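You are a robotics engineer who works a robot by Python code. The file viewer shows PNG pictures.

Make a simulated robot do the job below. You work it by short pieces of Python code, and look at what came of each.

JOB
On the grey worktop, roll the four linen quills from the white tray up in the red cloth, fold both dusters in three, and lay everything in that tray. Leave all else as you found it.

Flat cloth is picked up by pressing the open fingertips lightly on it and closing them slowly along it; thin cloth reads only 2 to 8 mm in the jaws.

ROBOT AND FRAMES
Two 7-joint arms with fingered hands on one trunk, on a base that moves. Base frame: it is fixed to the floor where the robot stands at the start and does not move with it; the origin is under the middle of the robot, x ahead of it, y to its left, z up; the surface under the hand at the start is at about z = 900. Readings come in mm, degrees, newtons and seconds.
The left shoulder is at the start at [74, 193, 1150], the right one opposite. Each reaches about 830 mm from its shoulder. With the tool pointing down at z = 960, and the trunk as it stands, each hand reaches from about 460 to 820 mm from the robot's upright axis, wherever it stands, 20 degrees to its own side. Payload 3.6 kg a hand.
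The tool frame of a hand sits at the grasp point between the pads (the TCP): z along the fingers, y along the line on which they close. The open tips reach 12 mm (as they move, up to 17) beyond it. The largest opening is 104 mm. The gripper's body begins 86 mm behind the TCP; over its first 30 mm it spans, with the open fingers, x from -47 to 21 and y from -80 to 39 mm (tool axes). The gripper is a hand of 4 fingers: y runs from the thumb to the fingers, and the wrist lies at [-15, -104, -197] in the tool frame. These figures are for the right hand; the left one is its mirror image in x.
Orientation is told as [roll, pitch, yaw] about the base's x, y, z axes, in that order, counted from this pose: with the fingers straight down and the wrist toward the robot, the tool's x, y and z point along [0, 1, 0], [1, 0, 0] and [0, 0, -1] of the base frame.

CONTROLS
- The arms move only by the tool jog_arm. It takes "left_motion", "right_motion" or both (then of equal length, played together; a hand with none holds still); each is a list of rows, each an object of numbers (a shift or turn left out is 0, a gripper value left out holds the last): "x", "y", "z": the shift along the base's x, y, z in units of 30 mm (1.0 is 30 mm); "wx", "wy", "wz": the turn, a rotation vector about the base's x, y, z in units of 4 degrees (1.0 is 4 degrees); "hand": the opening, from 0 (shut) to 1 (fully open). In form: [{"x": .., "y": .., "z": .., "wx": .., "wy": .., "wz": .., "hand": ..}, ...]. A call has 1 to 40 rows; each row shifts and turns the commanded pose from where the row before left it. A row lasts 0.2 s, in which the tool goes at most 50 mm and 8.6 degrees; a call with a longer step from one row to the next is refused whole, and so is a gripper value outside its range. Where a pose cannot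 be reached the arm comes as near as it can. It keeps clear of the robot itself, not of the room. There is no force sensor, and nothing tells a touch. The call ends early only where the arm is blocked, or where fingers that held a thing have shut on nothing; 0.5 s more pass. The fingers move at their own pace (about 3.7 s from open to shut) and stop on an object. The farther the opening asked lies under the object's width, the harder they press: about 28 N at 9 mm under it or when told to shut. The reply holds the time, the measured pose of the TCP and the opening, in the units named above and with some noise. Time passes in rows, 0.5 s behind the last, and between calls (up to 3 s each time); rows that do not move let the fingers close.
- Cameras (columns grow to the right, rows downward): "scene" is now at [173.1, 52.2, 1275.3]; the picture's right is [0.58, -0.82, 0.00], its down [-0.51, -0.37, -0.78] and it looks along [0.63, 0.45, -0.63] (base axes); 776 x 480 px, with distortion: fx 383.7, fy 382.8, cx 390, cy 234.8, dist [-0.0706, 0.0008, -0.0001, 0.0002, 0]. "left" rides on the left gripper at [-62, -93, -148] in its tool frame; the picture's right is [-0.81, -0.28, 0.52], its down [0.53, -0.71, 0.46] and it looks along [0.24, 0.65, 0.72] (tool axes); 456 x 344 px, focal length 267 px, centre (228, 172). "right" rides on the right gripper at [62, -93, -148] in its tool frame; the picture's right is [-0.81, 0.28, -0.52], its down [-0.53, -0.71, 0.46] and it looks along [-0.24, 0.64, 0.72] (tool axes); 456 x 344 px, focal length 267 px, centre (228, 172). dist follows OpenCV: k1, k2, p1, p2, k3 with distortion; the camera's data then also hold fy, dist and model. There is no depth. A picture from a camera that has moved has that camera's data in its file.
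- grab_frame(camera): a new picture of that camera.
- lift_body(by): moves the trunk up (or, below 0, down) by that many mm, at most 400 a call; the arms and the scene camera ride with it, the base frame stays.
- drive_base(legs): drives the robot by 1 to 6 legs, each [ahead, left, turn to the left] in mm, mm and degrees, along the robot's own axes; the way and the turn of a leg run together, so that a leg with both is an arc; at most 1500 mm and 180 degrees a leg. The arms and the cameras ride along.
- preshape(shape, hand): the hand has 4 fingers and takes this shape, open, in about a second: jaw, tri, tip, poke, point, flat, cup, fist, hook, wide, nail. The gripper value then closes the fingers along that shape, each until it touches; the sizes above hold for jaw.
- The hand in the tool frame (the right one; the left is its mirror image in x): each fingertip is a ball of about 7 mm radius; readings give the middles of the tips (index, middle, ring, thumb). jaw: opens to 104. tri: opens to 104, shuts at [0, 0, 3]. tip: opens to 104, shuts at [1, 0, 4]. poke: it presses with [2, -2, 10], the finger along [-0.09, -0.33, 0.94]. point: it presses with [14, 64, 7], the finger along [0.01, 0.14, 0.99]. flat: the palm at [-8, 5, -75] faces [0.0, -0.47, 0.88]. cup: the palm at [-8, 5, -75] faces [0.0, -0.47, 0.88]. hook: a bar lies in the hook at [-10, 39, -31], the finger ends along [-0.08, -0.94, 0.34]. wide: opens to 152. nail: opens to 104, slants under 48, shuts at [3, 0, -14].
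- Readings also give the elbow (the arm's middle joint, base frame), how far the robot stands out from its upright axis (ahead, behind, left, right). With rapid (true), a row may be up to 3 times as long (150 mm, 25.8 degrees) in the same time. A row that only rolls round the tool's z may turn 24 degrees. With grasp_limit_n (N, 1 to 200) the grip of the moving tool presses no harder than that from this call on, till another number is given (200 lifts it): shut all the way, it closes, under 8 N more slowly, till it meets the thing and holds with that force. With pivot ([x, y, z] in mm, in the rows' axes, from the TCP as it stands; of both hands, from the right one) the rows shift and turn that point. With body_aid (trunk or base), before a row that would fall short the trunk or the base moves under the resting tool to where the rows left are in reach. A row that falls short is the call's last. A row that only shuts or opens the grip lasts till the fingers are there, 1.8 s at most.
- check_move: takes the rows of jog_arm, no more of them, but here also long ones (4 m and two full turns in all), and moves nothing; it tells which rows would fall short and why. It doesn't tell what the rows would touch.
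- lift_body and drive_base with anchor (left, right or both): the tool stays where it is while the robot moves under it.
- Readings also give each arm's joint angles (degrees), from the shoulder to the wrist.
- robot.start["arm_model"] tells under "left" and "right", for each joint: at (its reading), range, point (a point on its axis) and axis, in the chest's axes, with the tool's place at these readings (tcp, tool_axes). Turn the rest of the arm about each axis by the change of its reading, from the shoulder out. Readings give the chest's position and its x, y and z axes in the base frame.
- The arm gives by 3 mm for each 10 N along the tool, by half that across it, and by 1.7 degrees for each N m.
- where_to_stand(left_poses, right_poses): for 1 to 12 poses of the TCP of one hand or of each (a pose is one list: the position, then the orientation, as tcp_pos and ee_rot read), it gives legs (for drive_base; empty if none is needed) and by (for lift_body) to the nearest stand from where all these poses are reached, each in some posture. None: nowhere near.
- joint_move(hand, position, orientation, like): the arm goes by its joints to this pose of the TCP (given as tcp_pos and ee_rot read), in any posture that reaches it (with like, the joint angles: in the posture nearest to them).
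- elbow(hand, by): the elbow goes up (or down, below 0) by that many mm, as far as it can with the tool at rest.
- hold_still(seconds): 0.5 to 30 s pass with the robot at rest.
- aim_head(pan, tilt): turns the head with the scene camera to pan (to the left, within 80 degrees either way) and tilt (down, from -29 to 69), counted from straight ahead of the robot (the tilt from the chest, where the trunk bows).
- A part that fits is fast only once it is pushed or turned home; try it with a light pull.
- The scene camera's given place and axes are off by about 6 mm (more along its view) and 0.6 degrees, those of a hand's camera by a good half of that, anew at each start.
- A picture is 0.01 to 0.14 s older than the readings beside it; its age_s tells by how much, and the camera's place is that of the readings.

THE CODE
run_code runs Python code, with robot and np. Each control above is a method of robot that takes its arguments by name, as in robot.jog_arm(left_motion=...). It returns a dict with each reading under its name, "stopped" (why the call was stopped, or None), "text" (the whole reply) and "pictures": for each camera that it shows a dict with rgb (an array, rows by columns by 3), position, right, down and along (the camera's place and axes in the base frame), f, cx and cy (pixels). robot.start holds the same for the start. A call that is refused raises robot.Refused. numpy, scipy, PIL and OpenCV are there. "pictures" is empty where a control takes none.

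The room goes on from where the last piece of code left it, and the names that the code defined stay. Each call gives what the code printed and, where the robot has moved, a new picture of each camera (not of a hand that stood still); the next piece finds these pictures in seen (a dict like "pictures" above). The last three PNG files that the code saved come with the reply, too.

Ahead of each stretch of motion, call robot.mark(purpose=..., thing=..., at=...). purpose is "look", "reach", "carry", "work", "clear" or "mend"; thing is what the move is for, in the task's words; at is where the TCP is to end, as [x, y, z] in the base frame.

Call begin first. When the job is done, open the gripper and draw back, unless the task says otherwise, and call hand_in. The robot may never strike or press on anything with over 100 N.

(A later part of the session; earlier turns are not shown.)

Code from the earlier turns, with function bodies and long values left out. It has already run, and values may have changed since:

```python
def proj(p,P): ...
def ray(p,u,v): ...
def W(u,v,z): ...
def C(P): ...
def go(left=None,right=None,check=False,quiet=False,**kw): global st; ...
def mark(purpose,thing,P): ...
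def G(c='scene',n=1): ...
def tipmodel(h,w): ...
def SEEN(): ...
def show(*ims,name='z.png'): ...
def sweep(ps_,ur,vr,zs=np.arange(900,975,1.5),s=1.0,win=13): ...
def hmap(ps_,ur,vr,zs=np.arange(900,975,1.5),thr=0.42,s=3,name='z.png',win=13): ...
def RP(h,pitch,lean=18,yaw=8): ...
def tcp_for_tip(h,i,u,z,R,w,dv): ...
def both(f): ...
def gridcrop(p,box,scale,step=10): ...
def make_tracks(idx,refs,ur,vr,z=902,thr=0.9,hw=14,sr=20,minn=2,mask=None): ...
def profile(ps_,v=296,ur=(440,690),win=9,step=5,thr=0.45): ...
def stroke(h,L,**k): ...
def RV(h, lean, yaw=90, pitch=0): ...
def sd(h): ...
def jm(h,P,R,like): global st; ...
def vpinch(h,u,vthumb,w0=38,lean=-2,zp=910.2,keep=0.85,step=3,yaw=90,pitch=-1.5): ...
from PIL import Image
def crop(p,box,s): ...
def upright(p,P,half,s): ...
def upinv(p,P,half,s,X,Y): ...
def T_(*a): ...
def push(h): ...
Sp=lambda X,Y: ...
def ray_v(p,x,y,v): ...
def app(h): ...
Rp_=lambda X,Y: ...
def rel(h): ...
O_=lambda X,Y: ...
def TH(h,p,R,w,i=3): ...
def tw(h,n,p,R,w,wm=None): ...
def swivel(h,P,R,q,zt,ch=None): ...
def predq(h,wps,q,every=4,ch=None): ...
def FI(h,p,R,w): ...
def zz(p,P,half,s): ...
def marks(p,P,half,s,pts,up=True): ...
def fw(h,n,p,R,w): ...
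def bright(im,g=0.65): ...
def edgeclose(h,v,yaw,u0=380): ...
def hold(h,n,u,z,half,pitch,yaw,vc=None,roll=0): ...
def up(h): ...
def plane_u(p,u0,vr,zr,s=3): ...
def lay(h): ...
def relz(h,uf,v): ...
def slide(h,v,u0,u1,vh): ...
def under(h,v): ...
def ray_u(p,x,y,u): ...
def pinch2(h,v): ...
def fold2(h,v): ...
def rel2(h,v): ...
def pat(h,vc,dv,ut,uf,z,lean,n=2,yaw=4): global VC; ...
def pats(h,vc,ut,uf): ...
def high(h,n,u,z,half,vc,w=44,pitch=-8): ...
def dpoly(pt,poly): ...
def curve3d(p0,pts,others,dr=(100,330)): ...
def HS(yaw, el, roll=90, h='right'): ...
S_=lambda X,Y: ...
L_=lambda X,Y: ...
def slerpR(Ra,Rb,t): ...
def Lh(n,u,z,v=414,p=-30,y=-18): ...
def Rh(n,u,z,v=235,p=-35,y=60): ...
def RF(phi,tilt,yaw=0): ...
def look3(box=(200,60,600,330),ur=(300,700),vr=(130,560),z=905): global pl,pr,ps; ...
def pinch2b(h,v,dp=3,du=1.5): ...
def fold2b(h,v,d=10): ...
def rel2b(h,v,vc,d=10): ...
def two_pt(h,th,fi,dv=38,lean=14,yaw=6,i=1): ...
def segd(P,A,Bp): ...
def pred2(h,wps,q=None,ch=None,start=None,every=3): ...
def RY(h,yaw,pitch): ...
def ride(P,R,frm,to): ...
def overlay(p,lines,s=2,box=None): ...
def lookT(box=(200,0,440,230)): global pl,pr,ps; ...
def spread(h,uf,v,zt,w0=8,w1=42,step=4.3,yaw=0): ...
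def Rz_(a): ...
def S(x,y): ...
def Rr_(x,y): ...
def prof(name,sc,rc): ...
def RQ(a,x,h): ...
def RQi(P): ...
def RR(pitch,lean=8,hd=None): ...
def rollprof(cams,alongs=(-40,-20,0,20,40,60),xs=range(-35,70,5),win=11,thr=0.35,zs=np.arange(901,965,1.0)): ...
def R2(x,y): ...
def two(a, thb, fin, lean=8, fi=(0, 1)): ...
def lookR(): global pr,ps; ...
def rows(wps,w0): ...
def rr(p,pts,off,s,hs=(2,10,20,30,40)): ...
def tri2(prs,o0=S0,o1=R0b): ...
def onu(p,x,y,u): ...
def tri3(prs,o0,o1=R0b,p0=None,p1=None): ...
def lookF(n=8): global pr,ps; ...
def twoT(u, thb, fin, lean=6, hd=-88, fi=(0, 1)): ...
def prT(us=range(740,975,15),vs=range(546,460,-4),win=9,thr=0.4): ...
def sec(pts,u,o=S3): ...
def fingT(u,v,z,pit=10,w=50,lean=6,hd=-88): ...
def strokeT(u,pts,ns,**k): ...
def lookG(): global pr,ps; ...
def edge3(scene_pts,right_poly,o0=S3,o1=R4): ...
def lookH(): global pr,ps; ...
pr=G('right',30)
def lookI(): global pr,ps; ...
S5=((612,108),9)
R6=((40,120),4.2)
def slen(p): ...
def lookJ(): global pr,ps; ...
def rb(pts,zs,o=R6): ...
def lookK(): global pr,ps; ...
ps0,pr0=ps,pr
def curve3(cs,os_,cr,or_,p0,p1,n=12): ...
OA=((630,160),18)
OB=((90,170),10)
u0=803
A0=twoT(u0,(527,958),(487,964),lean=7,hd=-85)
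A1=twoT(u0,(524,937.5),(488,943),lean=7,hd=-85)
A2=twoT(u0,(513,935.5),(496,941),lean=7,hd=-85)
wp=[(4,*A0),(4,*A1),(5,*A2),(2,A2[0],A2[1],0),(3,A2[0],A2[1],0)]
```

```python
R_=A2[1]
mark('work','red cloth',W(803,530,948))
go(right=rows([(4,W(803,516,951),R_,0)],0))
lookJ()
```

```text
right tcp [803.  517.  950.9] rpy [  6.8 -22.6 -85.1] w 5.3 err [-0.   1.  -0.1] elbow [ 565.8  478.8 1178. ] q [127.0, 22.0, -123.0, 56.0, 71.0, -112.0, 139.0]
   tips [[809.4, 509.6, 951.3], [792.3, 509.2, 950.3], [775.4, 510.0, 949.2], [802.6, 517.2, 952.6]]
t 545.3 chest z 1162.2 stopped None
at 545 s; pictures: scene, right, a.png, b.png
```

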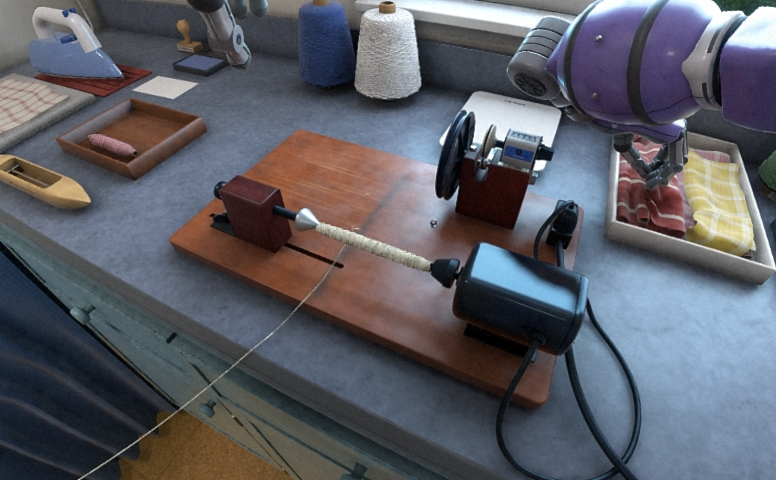

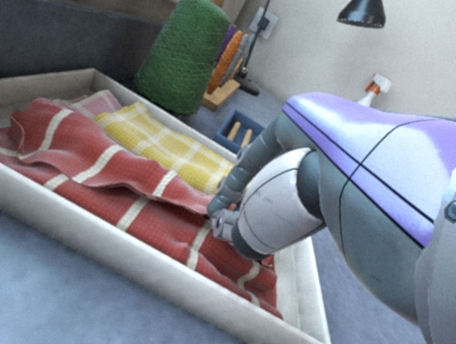

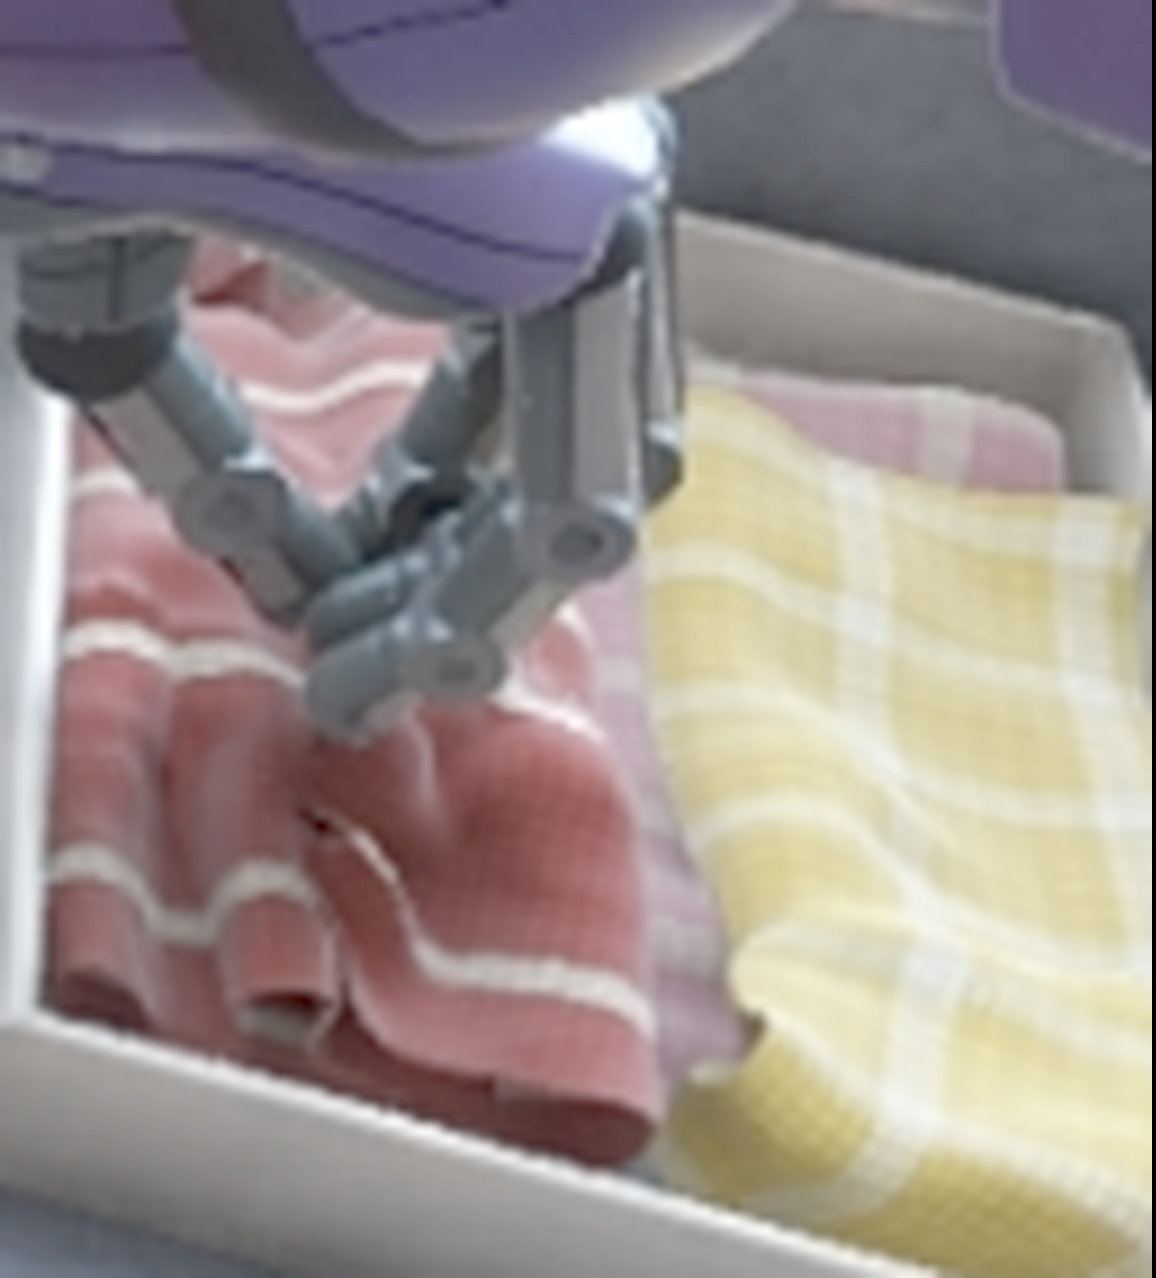

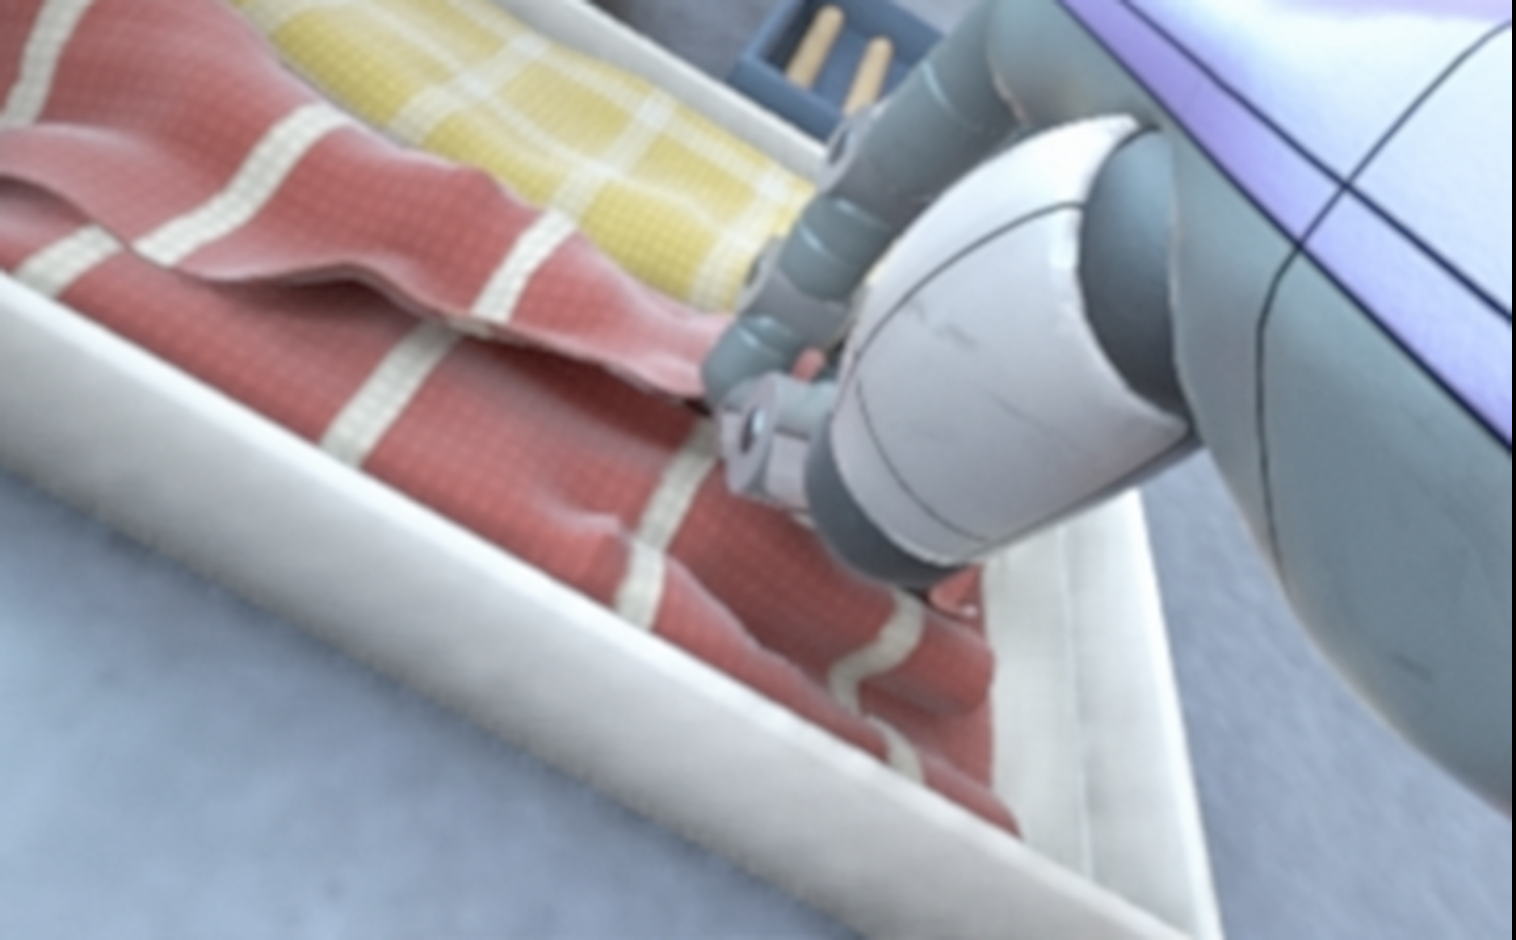

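```python
mark('work','red cloth',W(801,535,948))
go(right=rows([(3,W(802,523,961),R_,0),(3,W(801,532,956),RR(-18,7,-85),0),(3,W(801,535,948),RR(-14,7,-85),0)],0))
lookJ()
```

```text
right tcp [801.2 533.6 953.8] rpy [  6.9 -17.4 -85.1] w 0.0 err [ 0.2 -1.4  5.8] elbow [ 566.2  475.7 1182. ] q [128.0, 22.0, -120.0, 56.0, 72.0, -111.0, 139.0]
   tips [[808.0, 530.0, 951.2], [791.4, 527.9, 949.7], [773.2, 527.2, 950.7], [800.6, 538.3, 947.9]]
t 547.0 chest z 1162.2 stopped stopped in row 7 (right hand): the held thing left the tool; the commanded pose is now the measured one
STOPPED stopped in row 7 (right hand): the held thing left the tool; the commanded pose is now the measured one
at 558 s; pictures: scene, right, a.png, b.png
```

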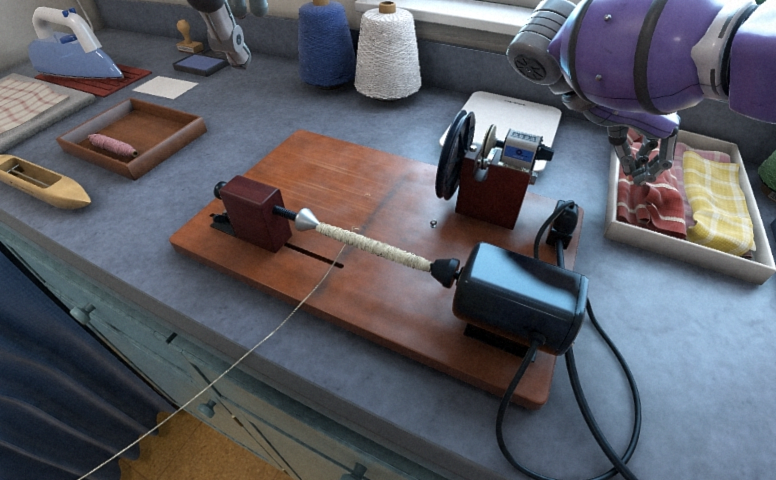

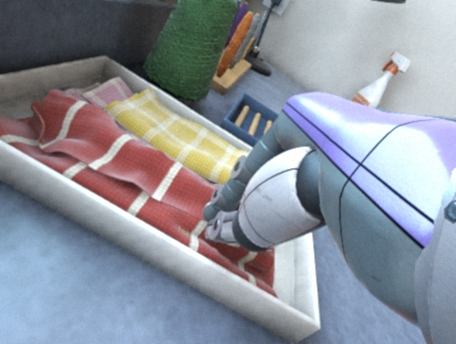

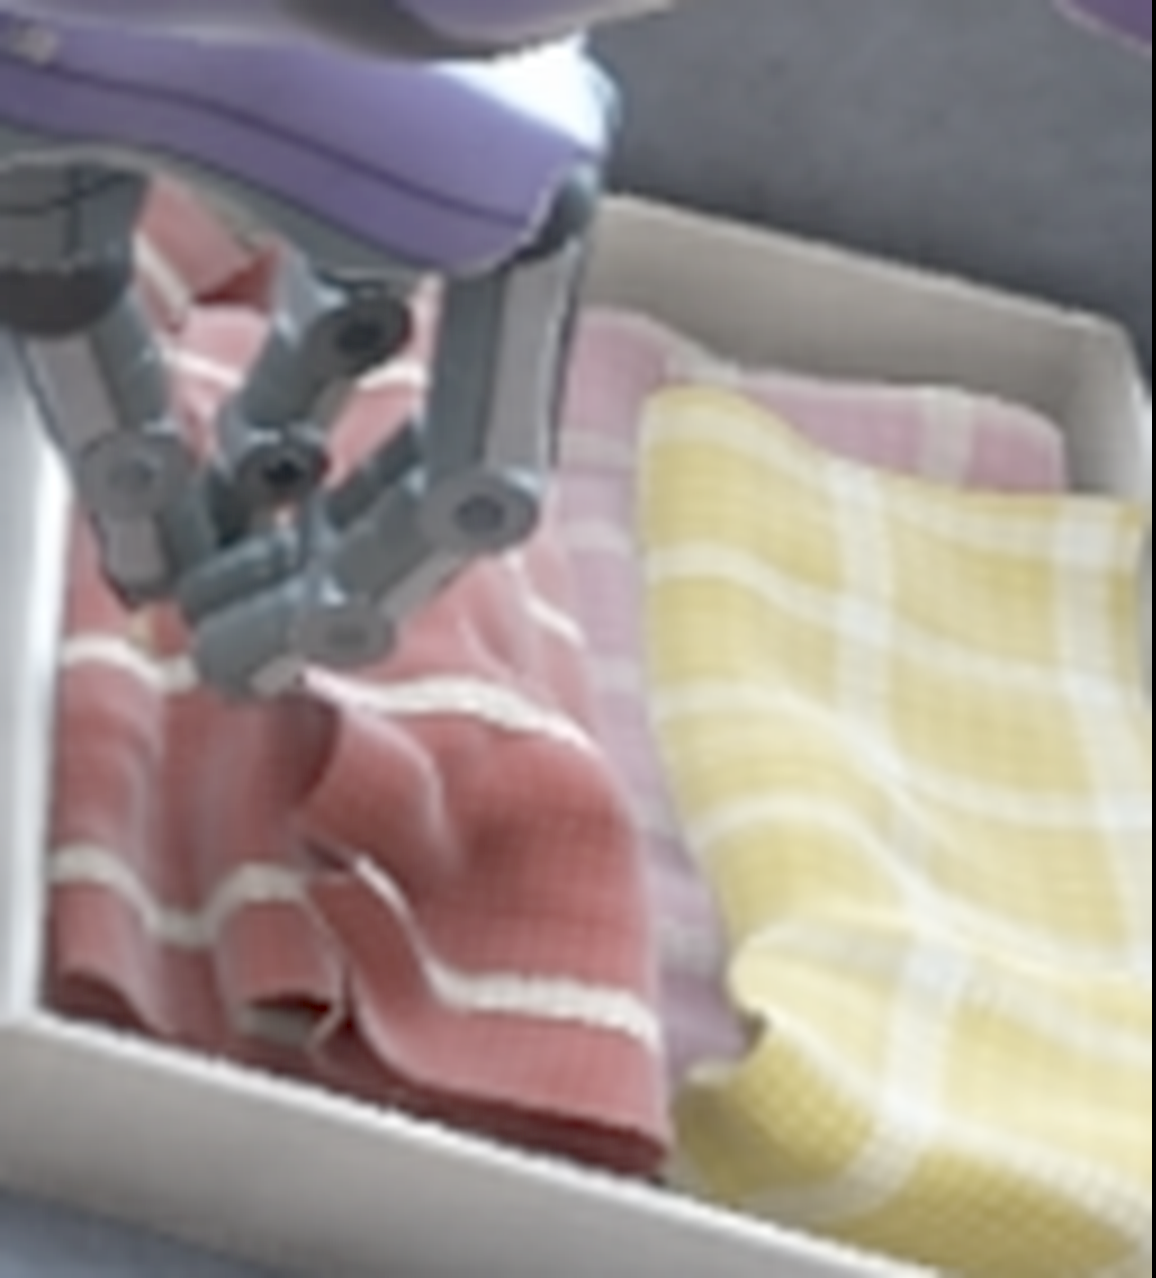

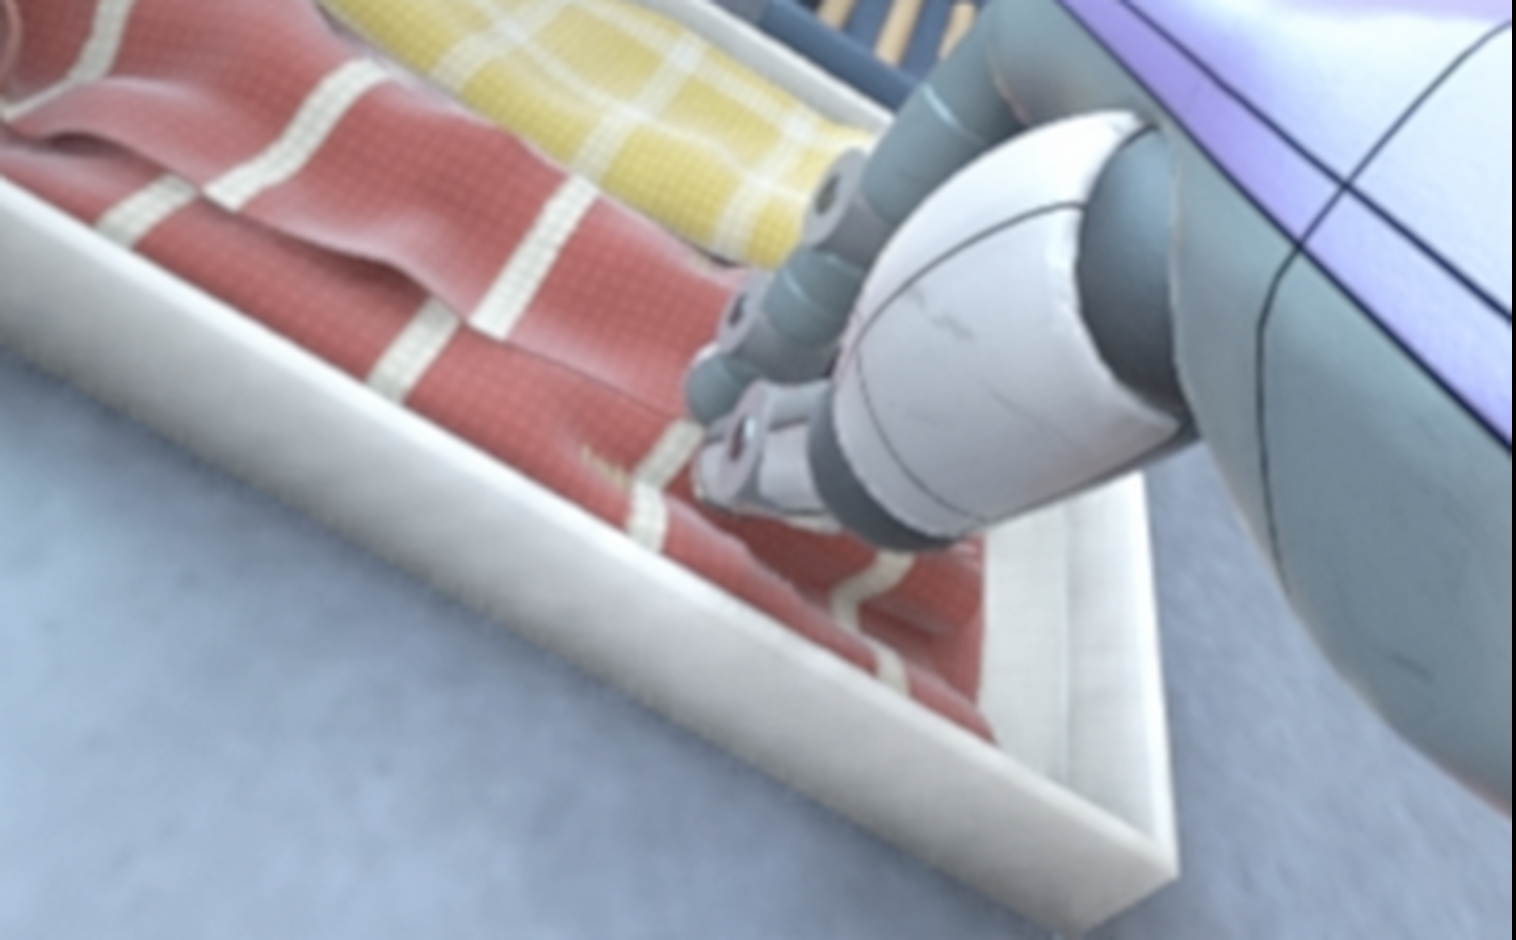

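```python
P=W(770,515,1010)
mark('clear','red cloth',P)
go(right=rows([(2,W(798,531,978),RR(-12,8,-85),0),(4,P,RR(0,10,-85),24)],0))
lookJ()
```

```text
right tcp [ 769.8  515.3 1010. ] rpy [ 10.    0.  -84.9] w 21.8 err [-0.2  0.3 -0. ] elbow [ 555.4  372.9 1232. ] q [140.0, 40.0, -114.0, 82.0, 80.0, -109.0, 148.0]
   tips [[777.4, 497.4, 1007.1], [761.7, 495.2, 1003.8], [744.5, 492.7, 1004.7], [768.7, 534.8, 1006.7]]
t 560.2 chest z 1162.6 stopped None
at 560 s; pictures: scene, right, a.png, b.png
```

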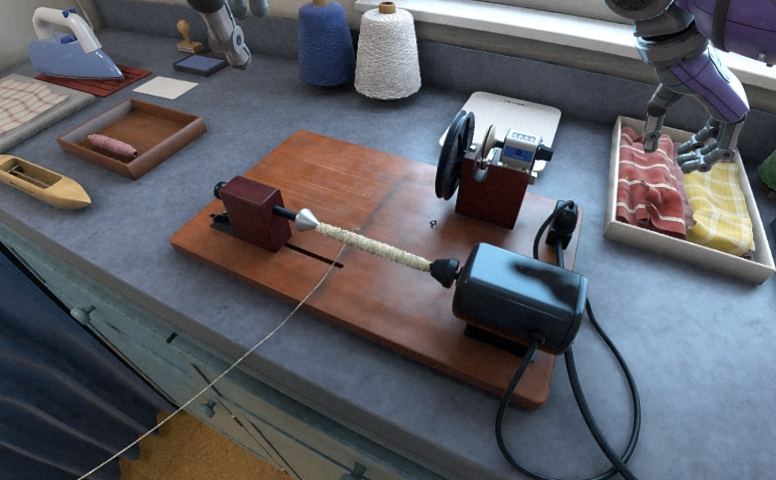

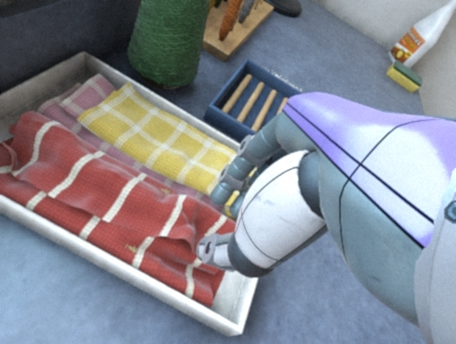

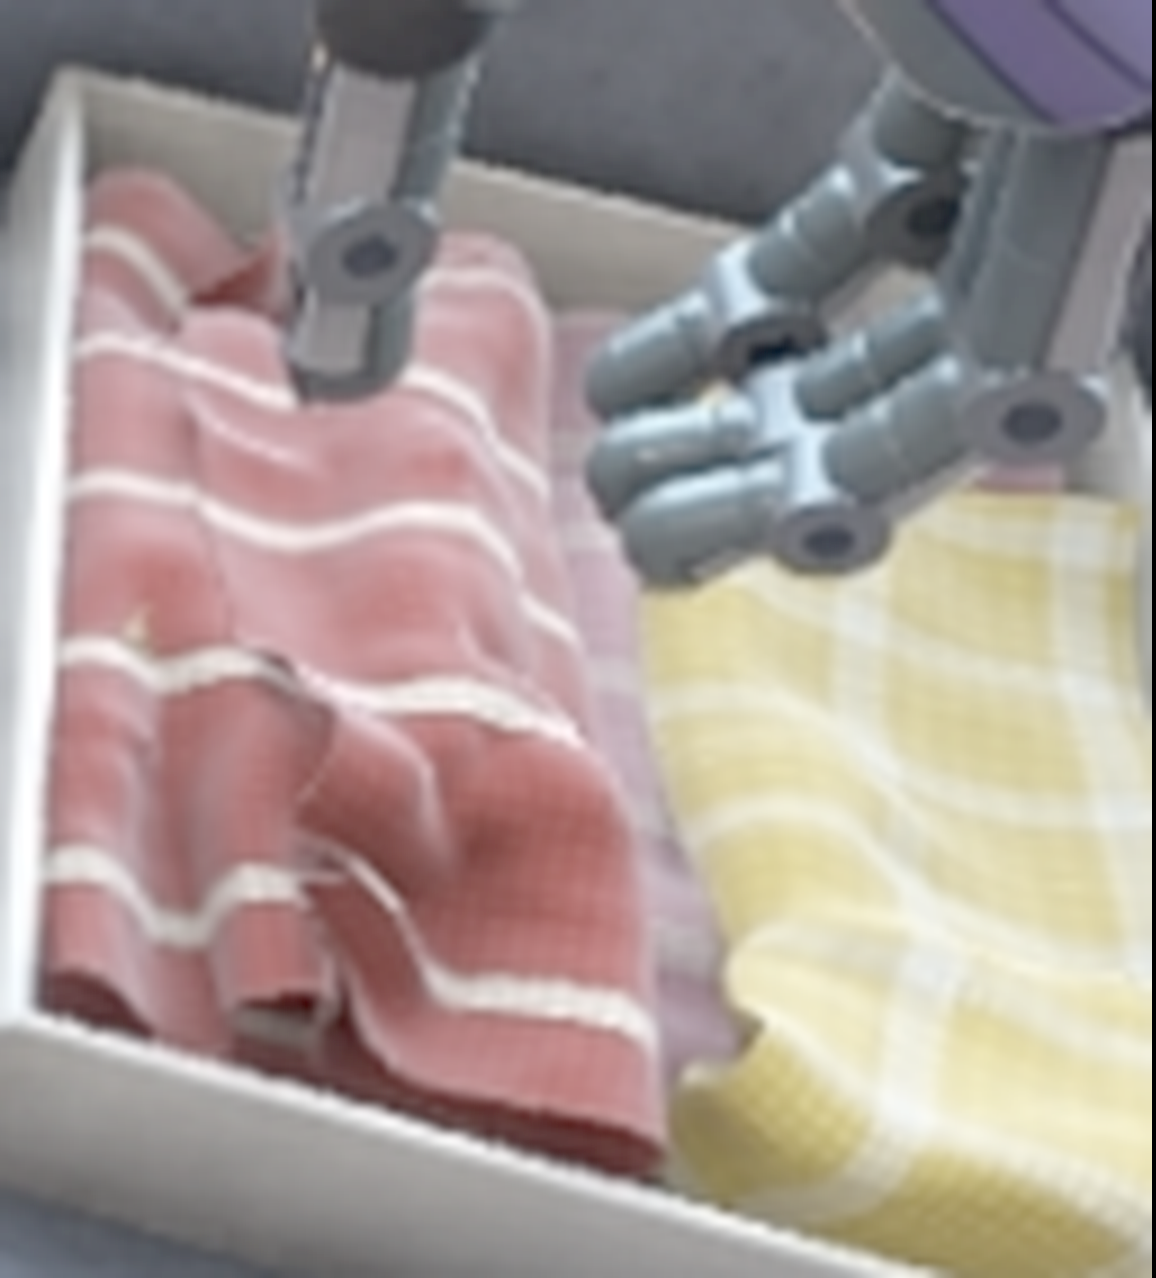

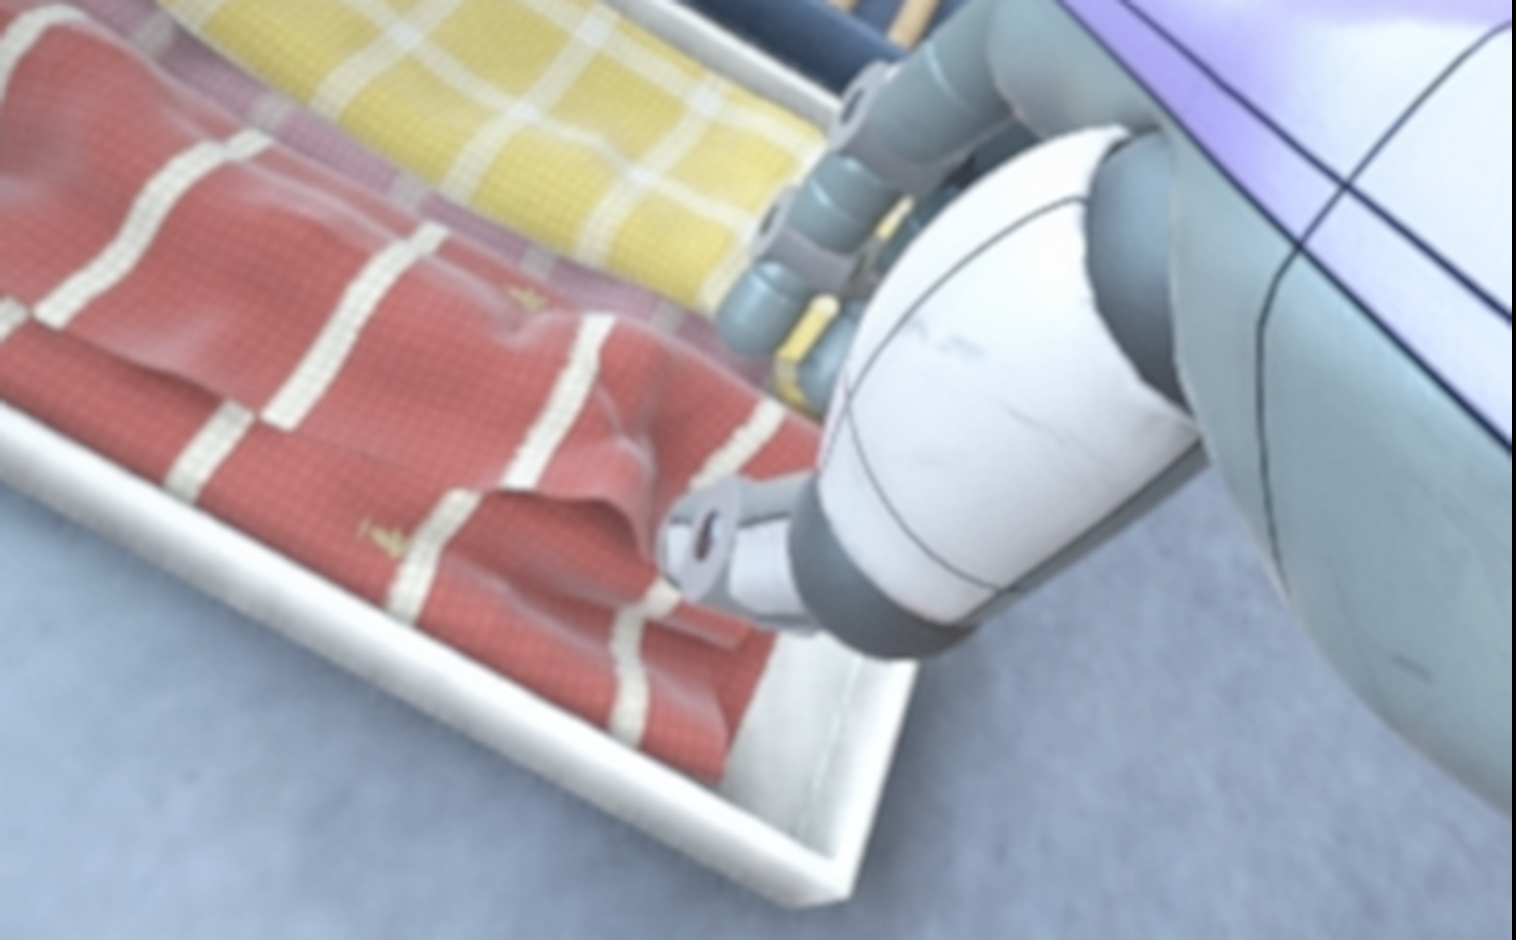

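```python
tri3([((165,352),(45,320)),((200,500),(278,422)),((300,680),(515,487))],S5,R6)
P=W(660,440,1110)
mark('clear','white tray',P)
go(right=rows([(3,W(735,495,1055),RR(0,6,-78),45),(5,P,RR(0,0,-65),75)],22))
robot.hold_still(seconds=1.0) if False else None
ps=G('scene',20);pr=G('right',10)
show(bright(np.array(crop(ps,(595,100,776,295),6)),0.6),name='a.png')
show(bright(np.array(crop(pr,(0,0,456,344),3)),0.7),name='b.png')
```

```text
(165, 352) [897.  531.7 932.7] 1.3
(200, 500) [849.  526.2 933.6] 0.1
(300, 680) [802.  512.2 934.3] 2.8
CHECK: right hand would fall short: row 8 (row 8: joint 1, 6 at its end (1 is at the shoulder); short by 11.0 mm and 1.0 degrees; another posture of the arm reaches the last pose; with body_aid the robot looks for a place from which the rows are in reach)
right fingertips at the last pose, as now bent (base frame): [[580.0, 547.0, 1106.0], [566.0, 537.0, 1106.0], [553.0, 526.0, 1110.0], [552.0, 575.0, 1107.0]]
at 560 s; pictures: scene, a.png, b.png
```

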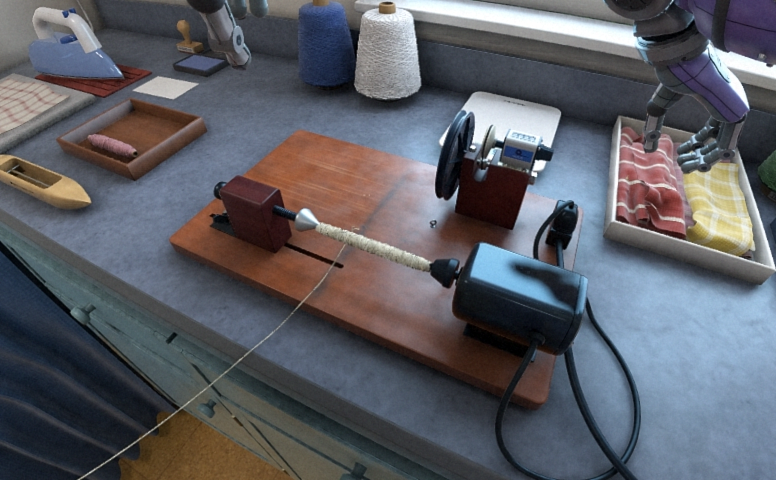

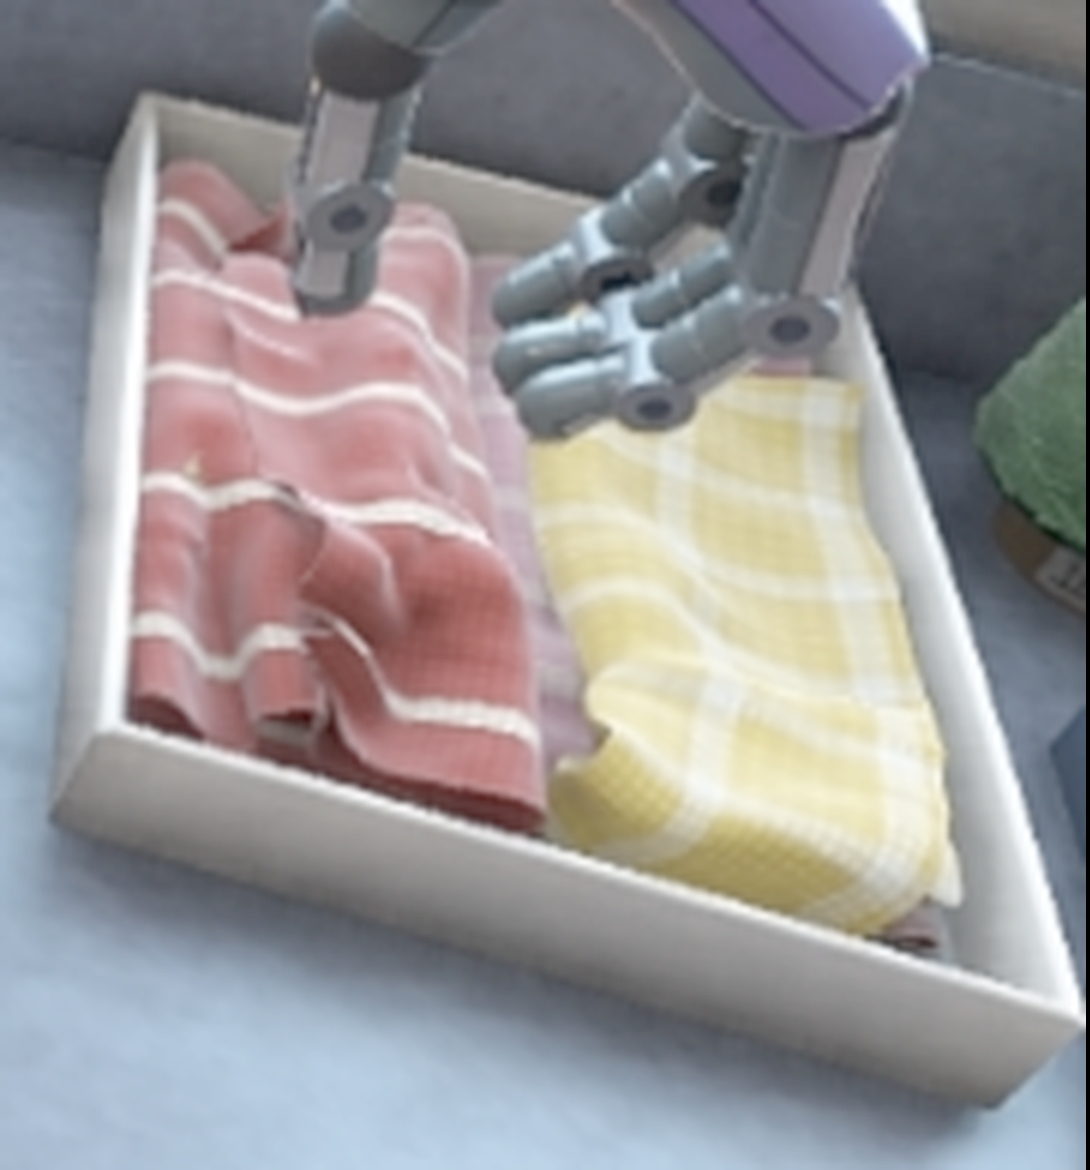

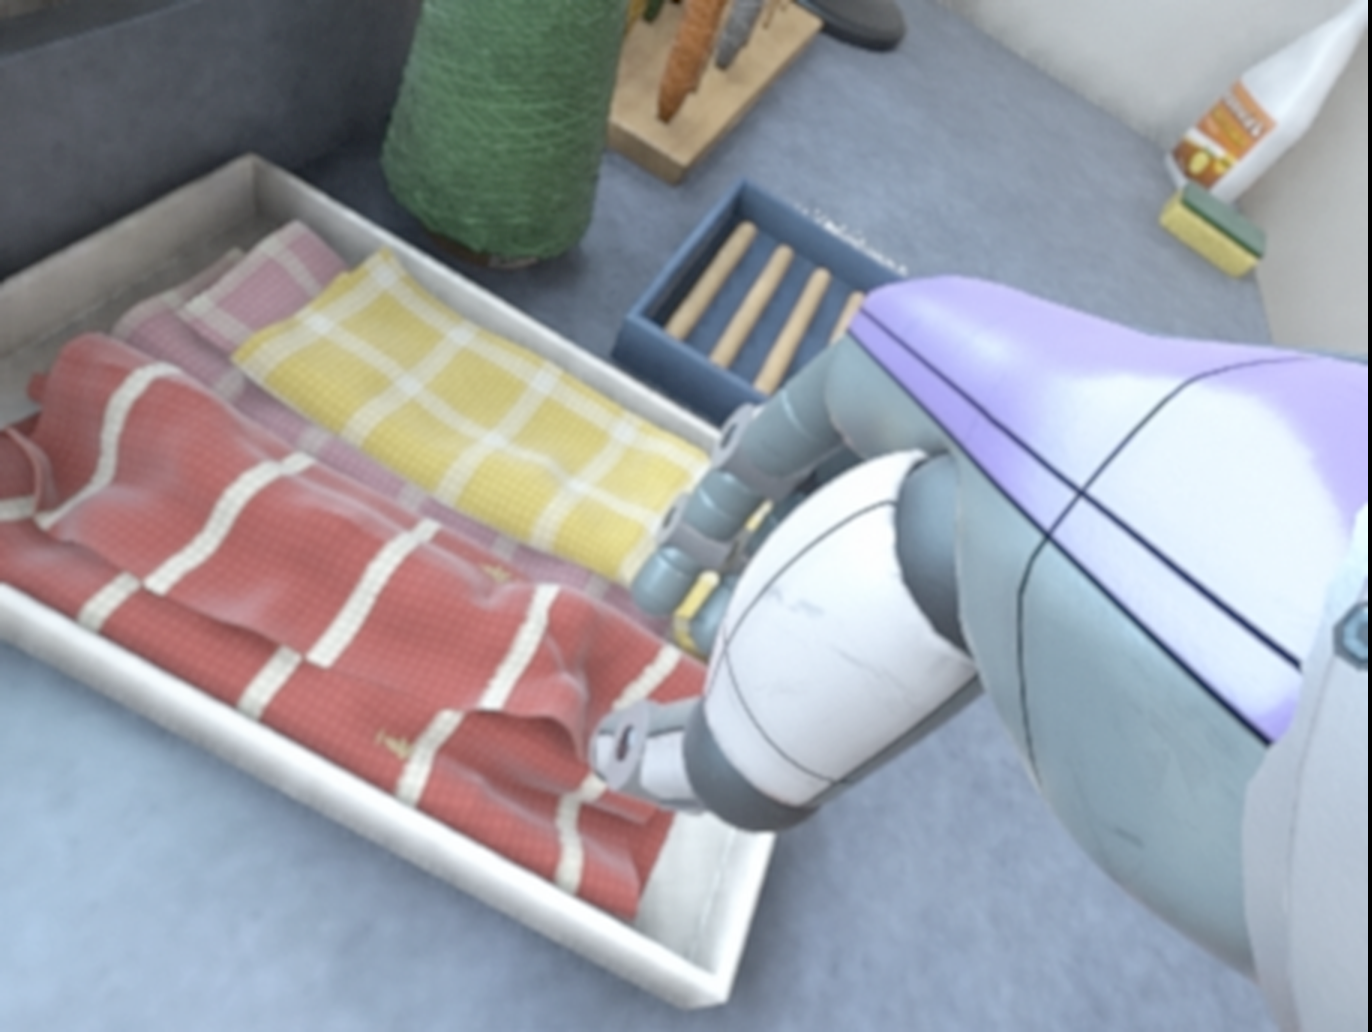

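```python
for (u,v,z,pit,ln,hd) in [(660,440,1110,15,10,-70),(670,430,1100,15,15,-75),(680,450,1100,10,15,-80),(690,470,1100,5,15,-85)]:
    P=W(u,v,z);wp=[(3,W(740,495,1052),RR(pit/3,11,-82),45),(5,P,RR(pit,ln,hd),75)]
    print((u,v,z,pit,ln,hd))
    if go(right=rows(wp,22),check=True): break
else: wp=None
if wp:
    mark('clear','white tray',P)
    go(right=rows(wp,22))
    ps=G('scene',20);pr=G('right',10)
    show(bright(np.array(crop(ps,(595,100,776,295),6)),0.6),name='a.png')
    show(bright(np.array(crop(pr,(0,0,456,344),3)),0.7),name='b.png')
```

```text
(660, 440, 1110, 15, 10, -70)
CHECK: every row is in reach
right tcp [ 659.8  440.2 1109.8] rpy [ 10.  15. -70.] w 75.9 err [-0.2  0.2 -0.2] elbow [ 476.2  222.2 1237. ] q [162.0, 70.0, -108.0, 113.0, 89.0, -115.0, 136.0]
   tips [[681.0, 403.8, 1095.4], [664.6, 396.7, 1092.4], [648.5, 391.3, 1093.0], [645.3, 483.1, 1118.9]]
t 562.4 chest z 1162.6 stopped None
at 562 s; pictures: scene, right, a.png, b.png
```

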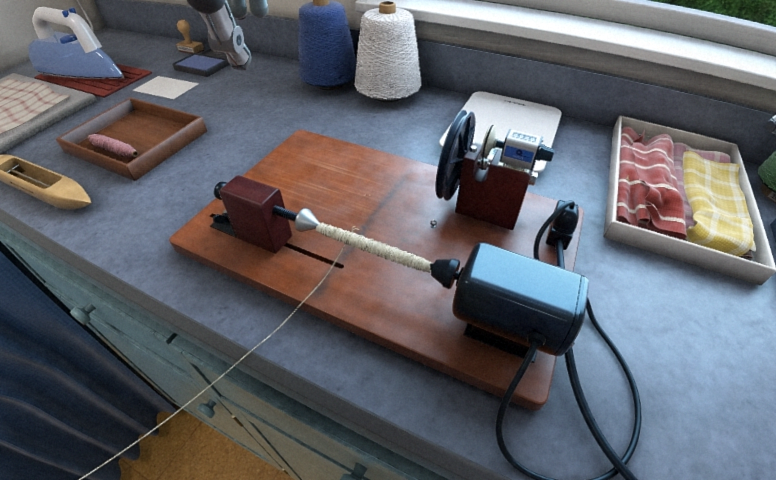

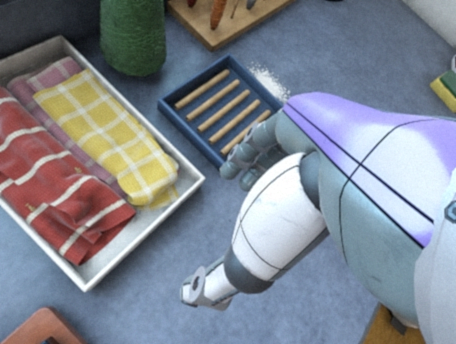

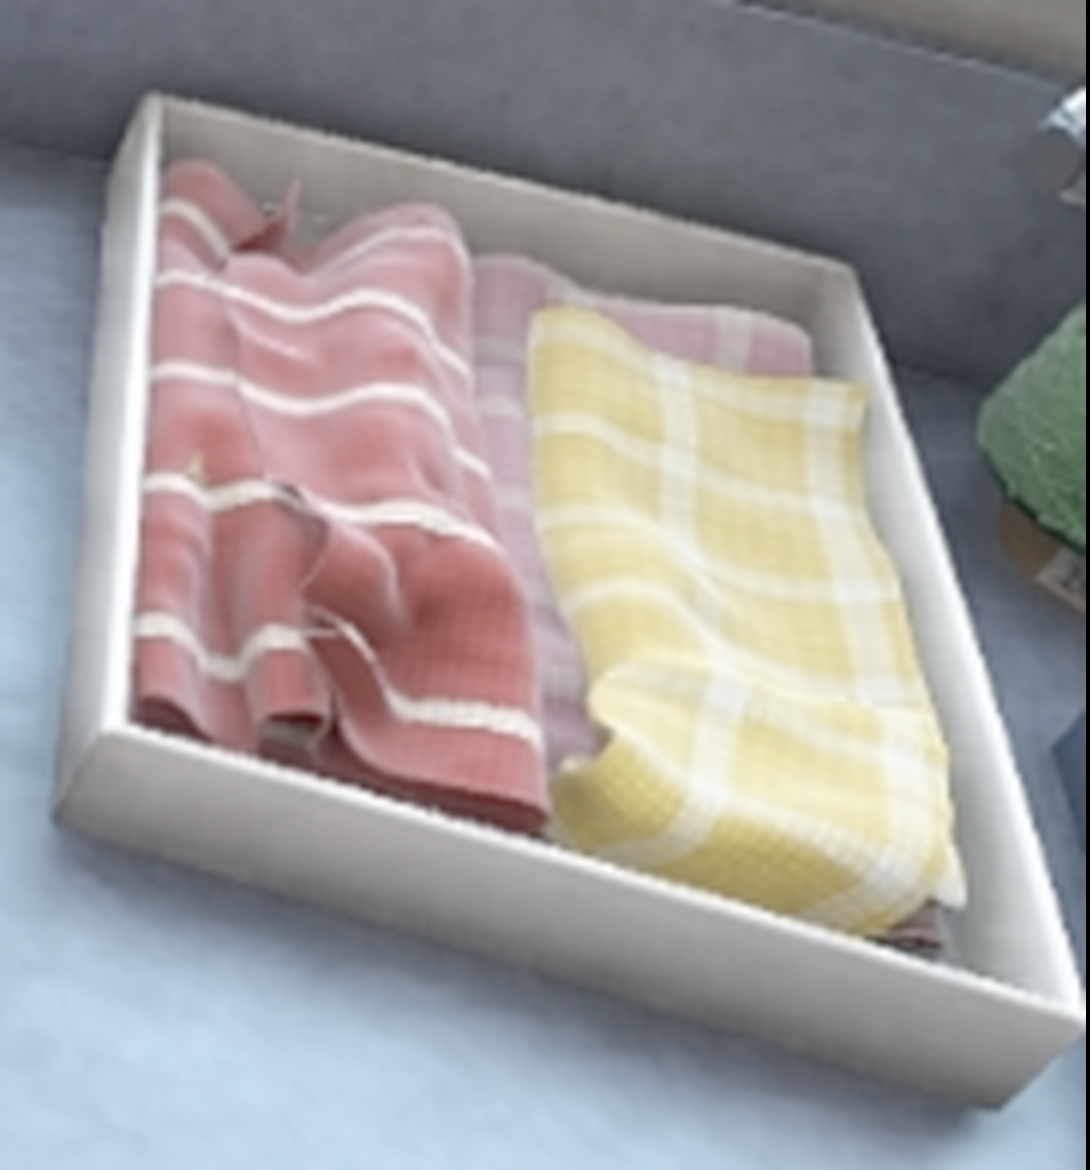

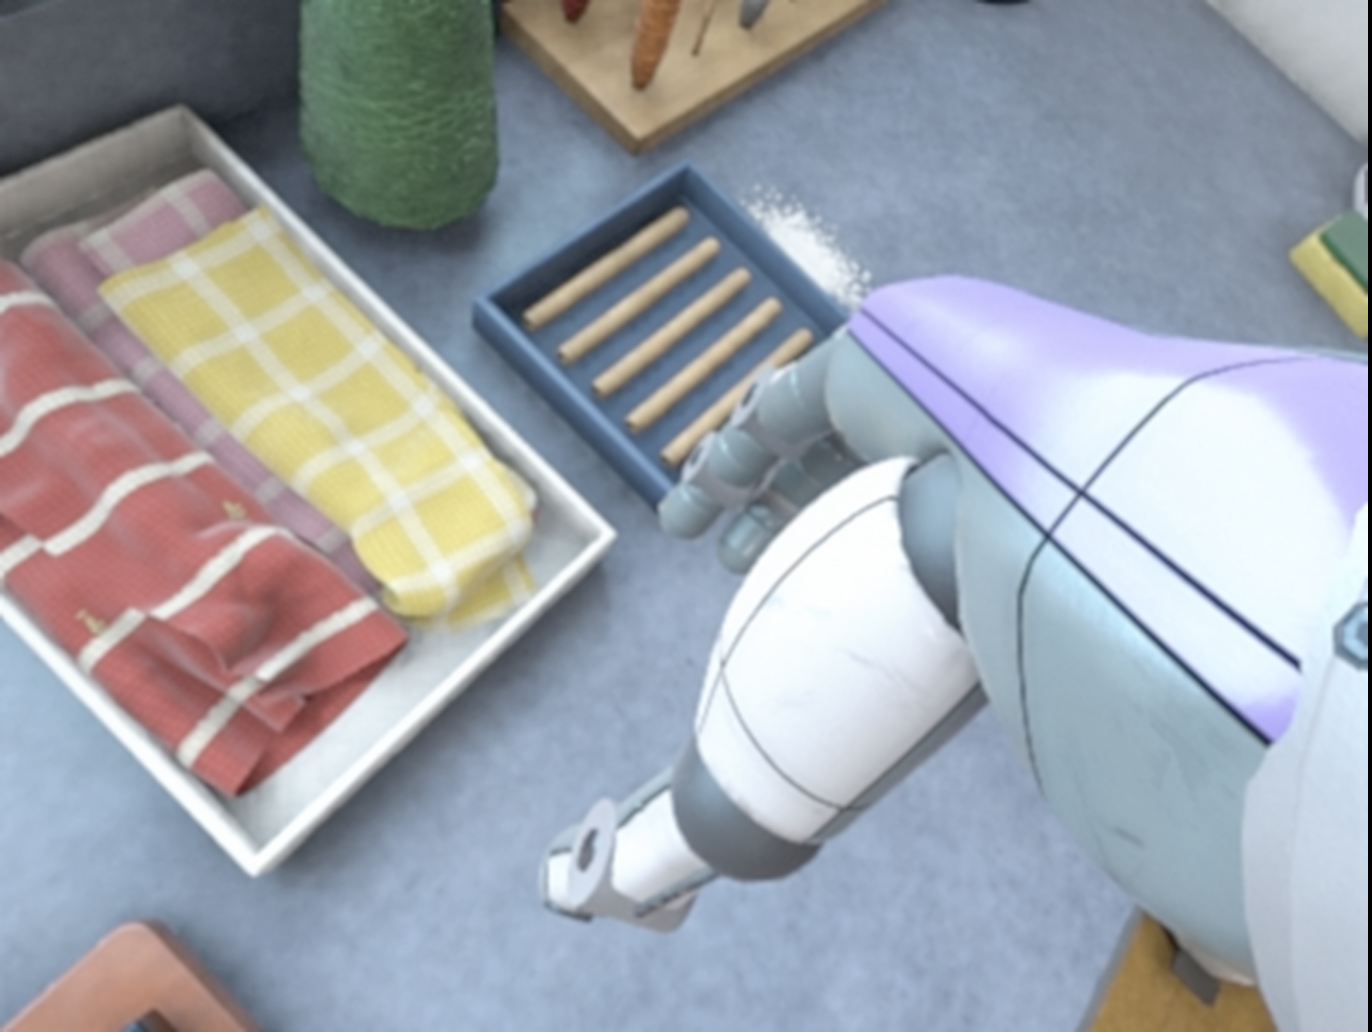

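```python
d=ray(pr,810/3,245/3);Pp=pr['position']+d*(901-pr['position'][2])/d[2];print('powder',C(Pp))
cands=[]
def scan(n,o,dep=0):
    if isinstance(o,dict):
        if 'rgb' in o and 'position' in o: cands.append((n,o))
        elif dep<3:
            for k,v in list(o.items()): scan(f'{n}.{k}',v,dep+1)
scan('start',robot.start)
for k,v in list(globals().items()):
    if not k.startswith('_'): scan(k,v)
ims=[]
for n,p in cands:
    try:
        if (Pp-np.array(p['position']))@np.array(p['along'])<=0: continue
        x,y=proj(p,Pp);h,w=p['rgb'].shape[:2]
        if 5<x<w-5 and 5<y<h-5:
            print(n,round(x),round(y),C(p['position']));ims.append(np.array(Image.fromarray(p['rgb']).resize((int(w*300/h),300))))
    except Exception as e: pass
if ims:
    Wd=1600;rowsI=[];cur=[]
    for im in ims[:12]:
        if sum(i.shape[1] for i in cur)+im.shape[1]>Wd: rowsI.append(cur);cur=[]
        cur.append(im)
    rowsI.append(cur)
    Image.fromarray(np.vstack([np.pad(np.hstack(r),((0,0),(0,Wd-sum(i.shape[1] for i in r)),(0,0))) for r in rowsI])).save('z.png')
```

```text
powder [760.9 103.4 901. ]
start.pictures.scene 482 198 [ 179.9   18.2 1275.3]
start.pictures.right 125 40 [ 273.8   23.2 1264.6]
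start.pictures.left 278 71 [ 305.   254.3 1259.6]
seen.right 272 81 [ 678.   498.7 1283.5]
p 190 204 [ 450.2  266.6 1172.7]
SL1 307 40 [ 295.5  339.3 1259.4]
SR2 118 23 [ 321.6   13.4 1206.4]
SL2 313 35 [ 294.7  353.4 1259.6]
SR3 126 28 [ 320.9   27.7 1206.3]
SR4 191 55 [ 359.3  352.2 1206.2]
Sc 534 185 [ 267.7  481.8 1267.6]
Rc_ 189 54 [ 355.6  347.2 1205. ]
SL4 186 9 [ 717.1  540.7 1144.4]
P_.scene 498 116 [ 120.1  295.4 1254.8]
P_.right 339 114 [ 324.4  249.1 1066.6]
L5 249 78 [ 412.   400.8 1219.8]
pr 270 82 [ 674.3  498.  1281.8]
ps_old 497 119 [ 119.3  296.1 1260.8]
ps2 379 95 [  28.    86.7 1260.8]
ps_a 380 96 [  27.2   87.6 1261.7]
pl_a 243 116 [ 345.7  168.2 1169.2]
pr_a 181 95 [ 343.8  -30.6 1167.6]
ps_b 378 133 [ 168.4   85.9 1261.8]
pl_b 280 156 [ 487.   167.4 1169.5]
pr_b 133 129 [ 485.4  -31.8 1168.1]
p0 494 94 [  26.2  323.4 1258.8]
p1 494 94 [  26.2  323.4 1258.8]
pr0 316 99 [ 871.1  616.  1157.8]
prA 371 140 [ 899.2  579.3 1144.6]
prK 294 115 [ 887.   549.8 1129.2]
at 562 s; pictures: z.png
```

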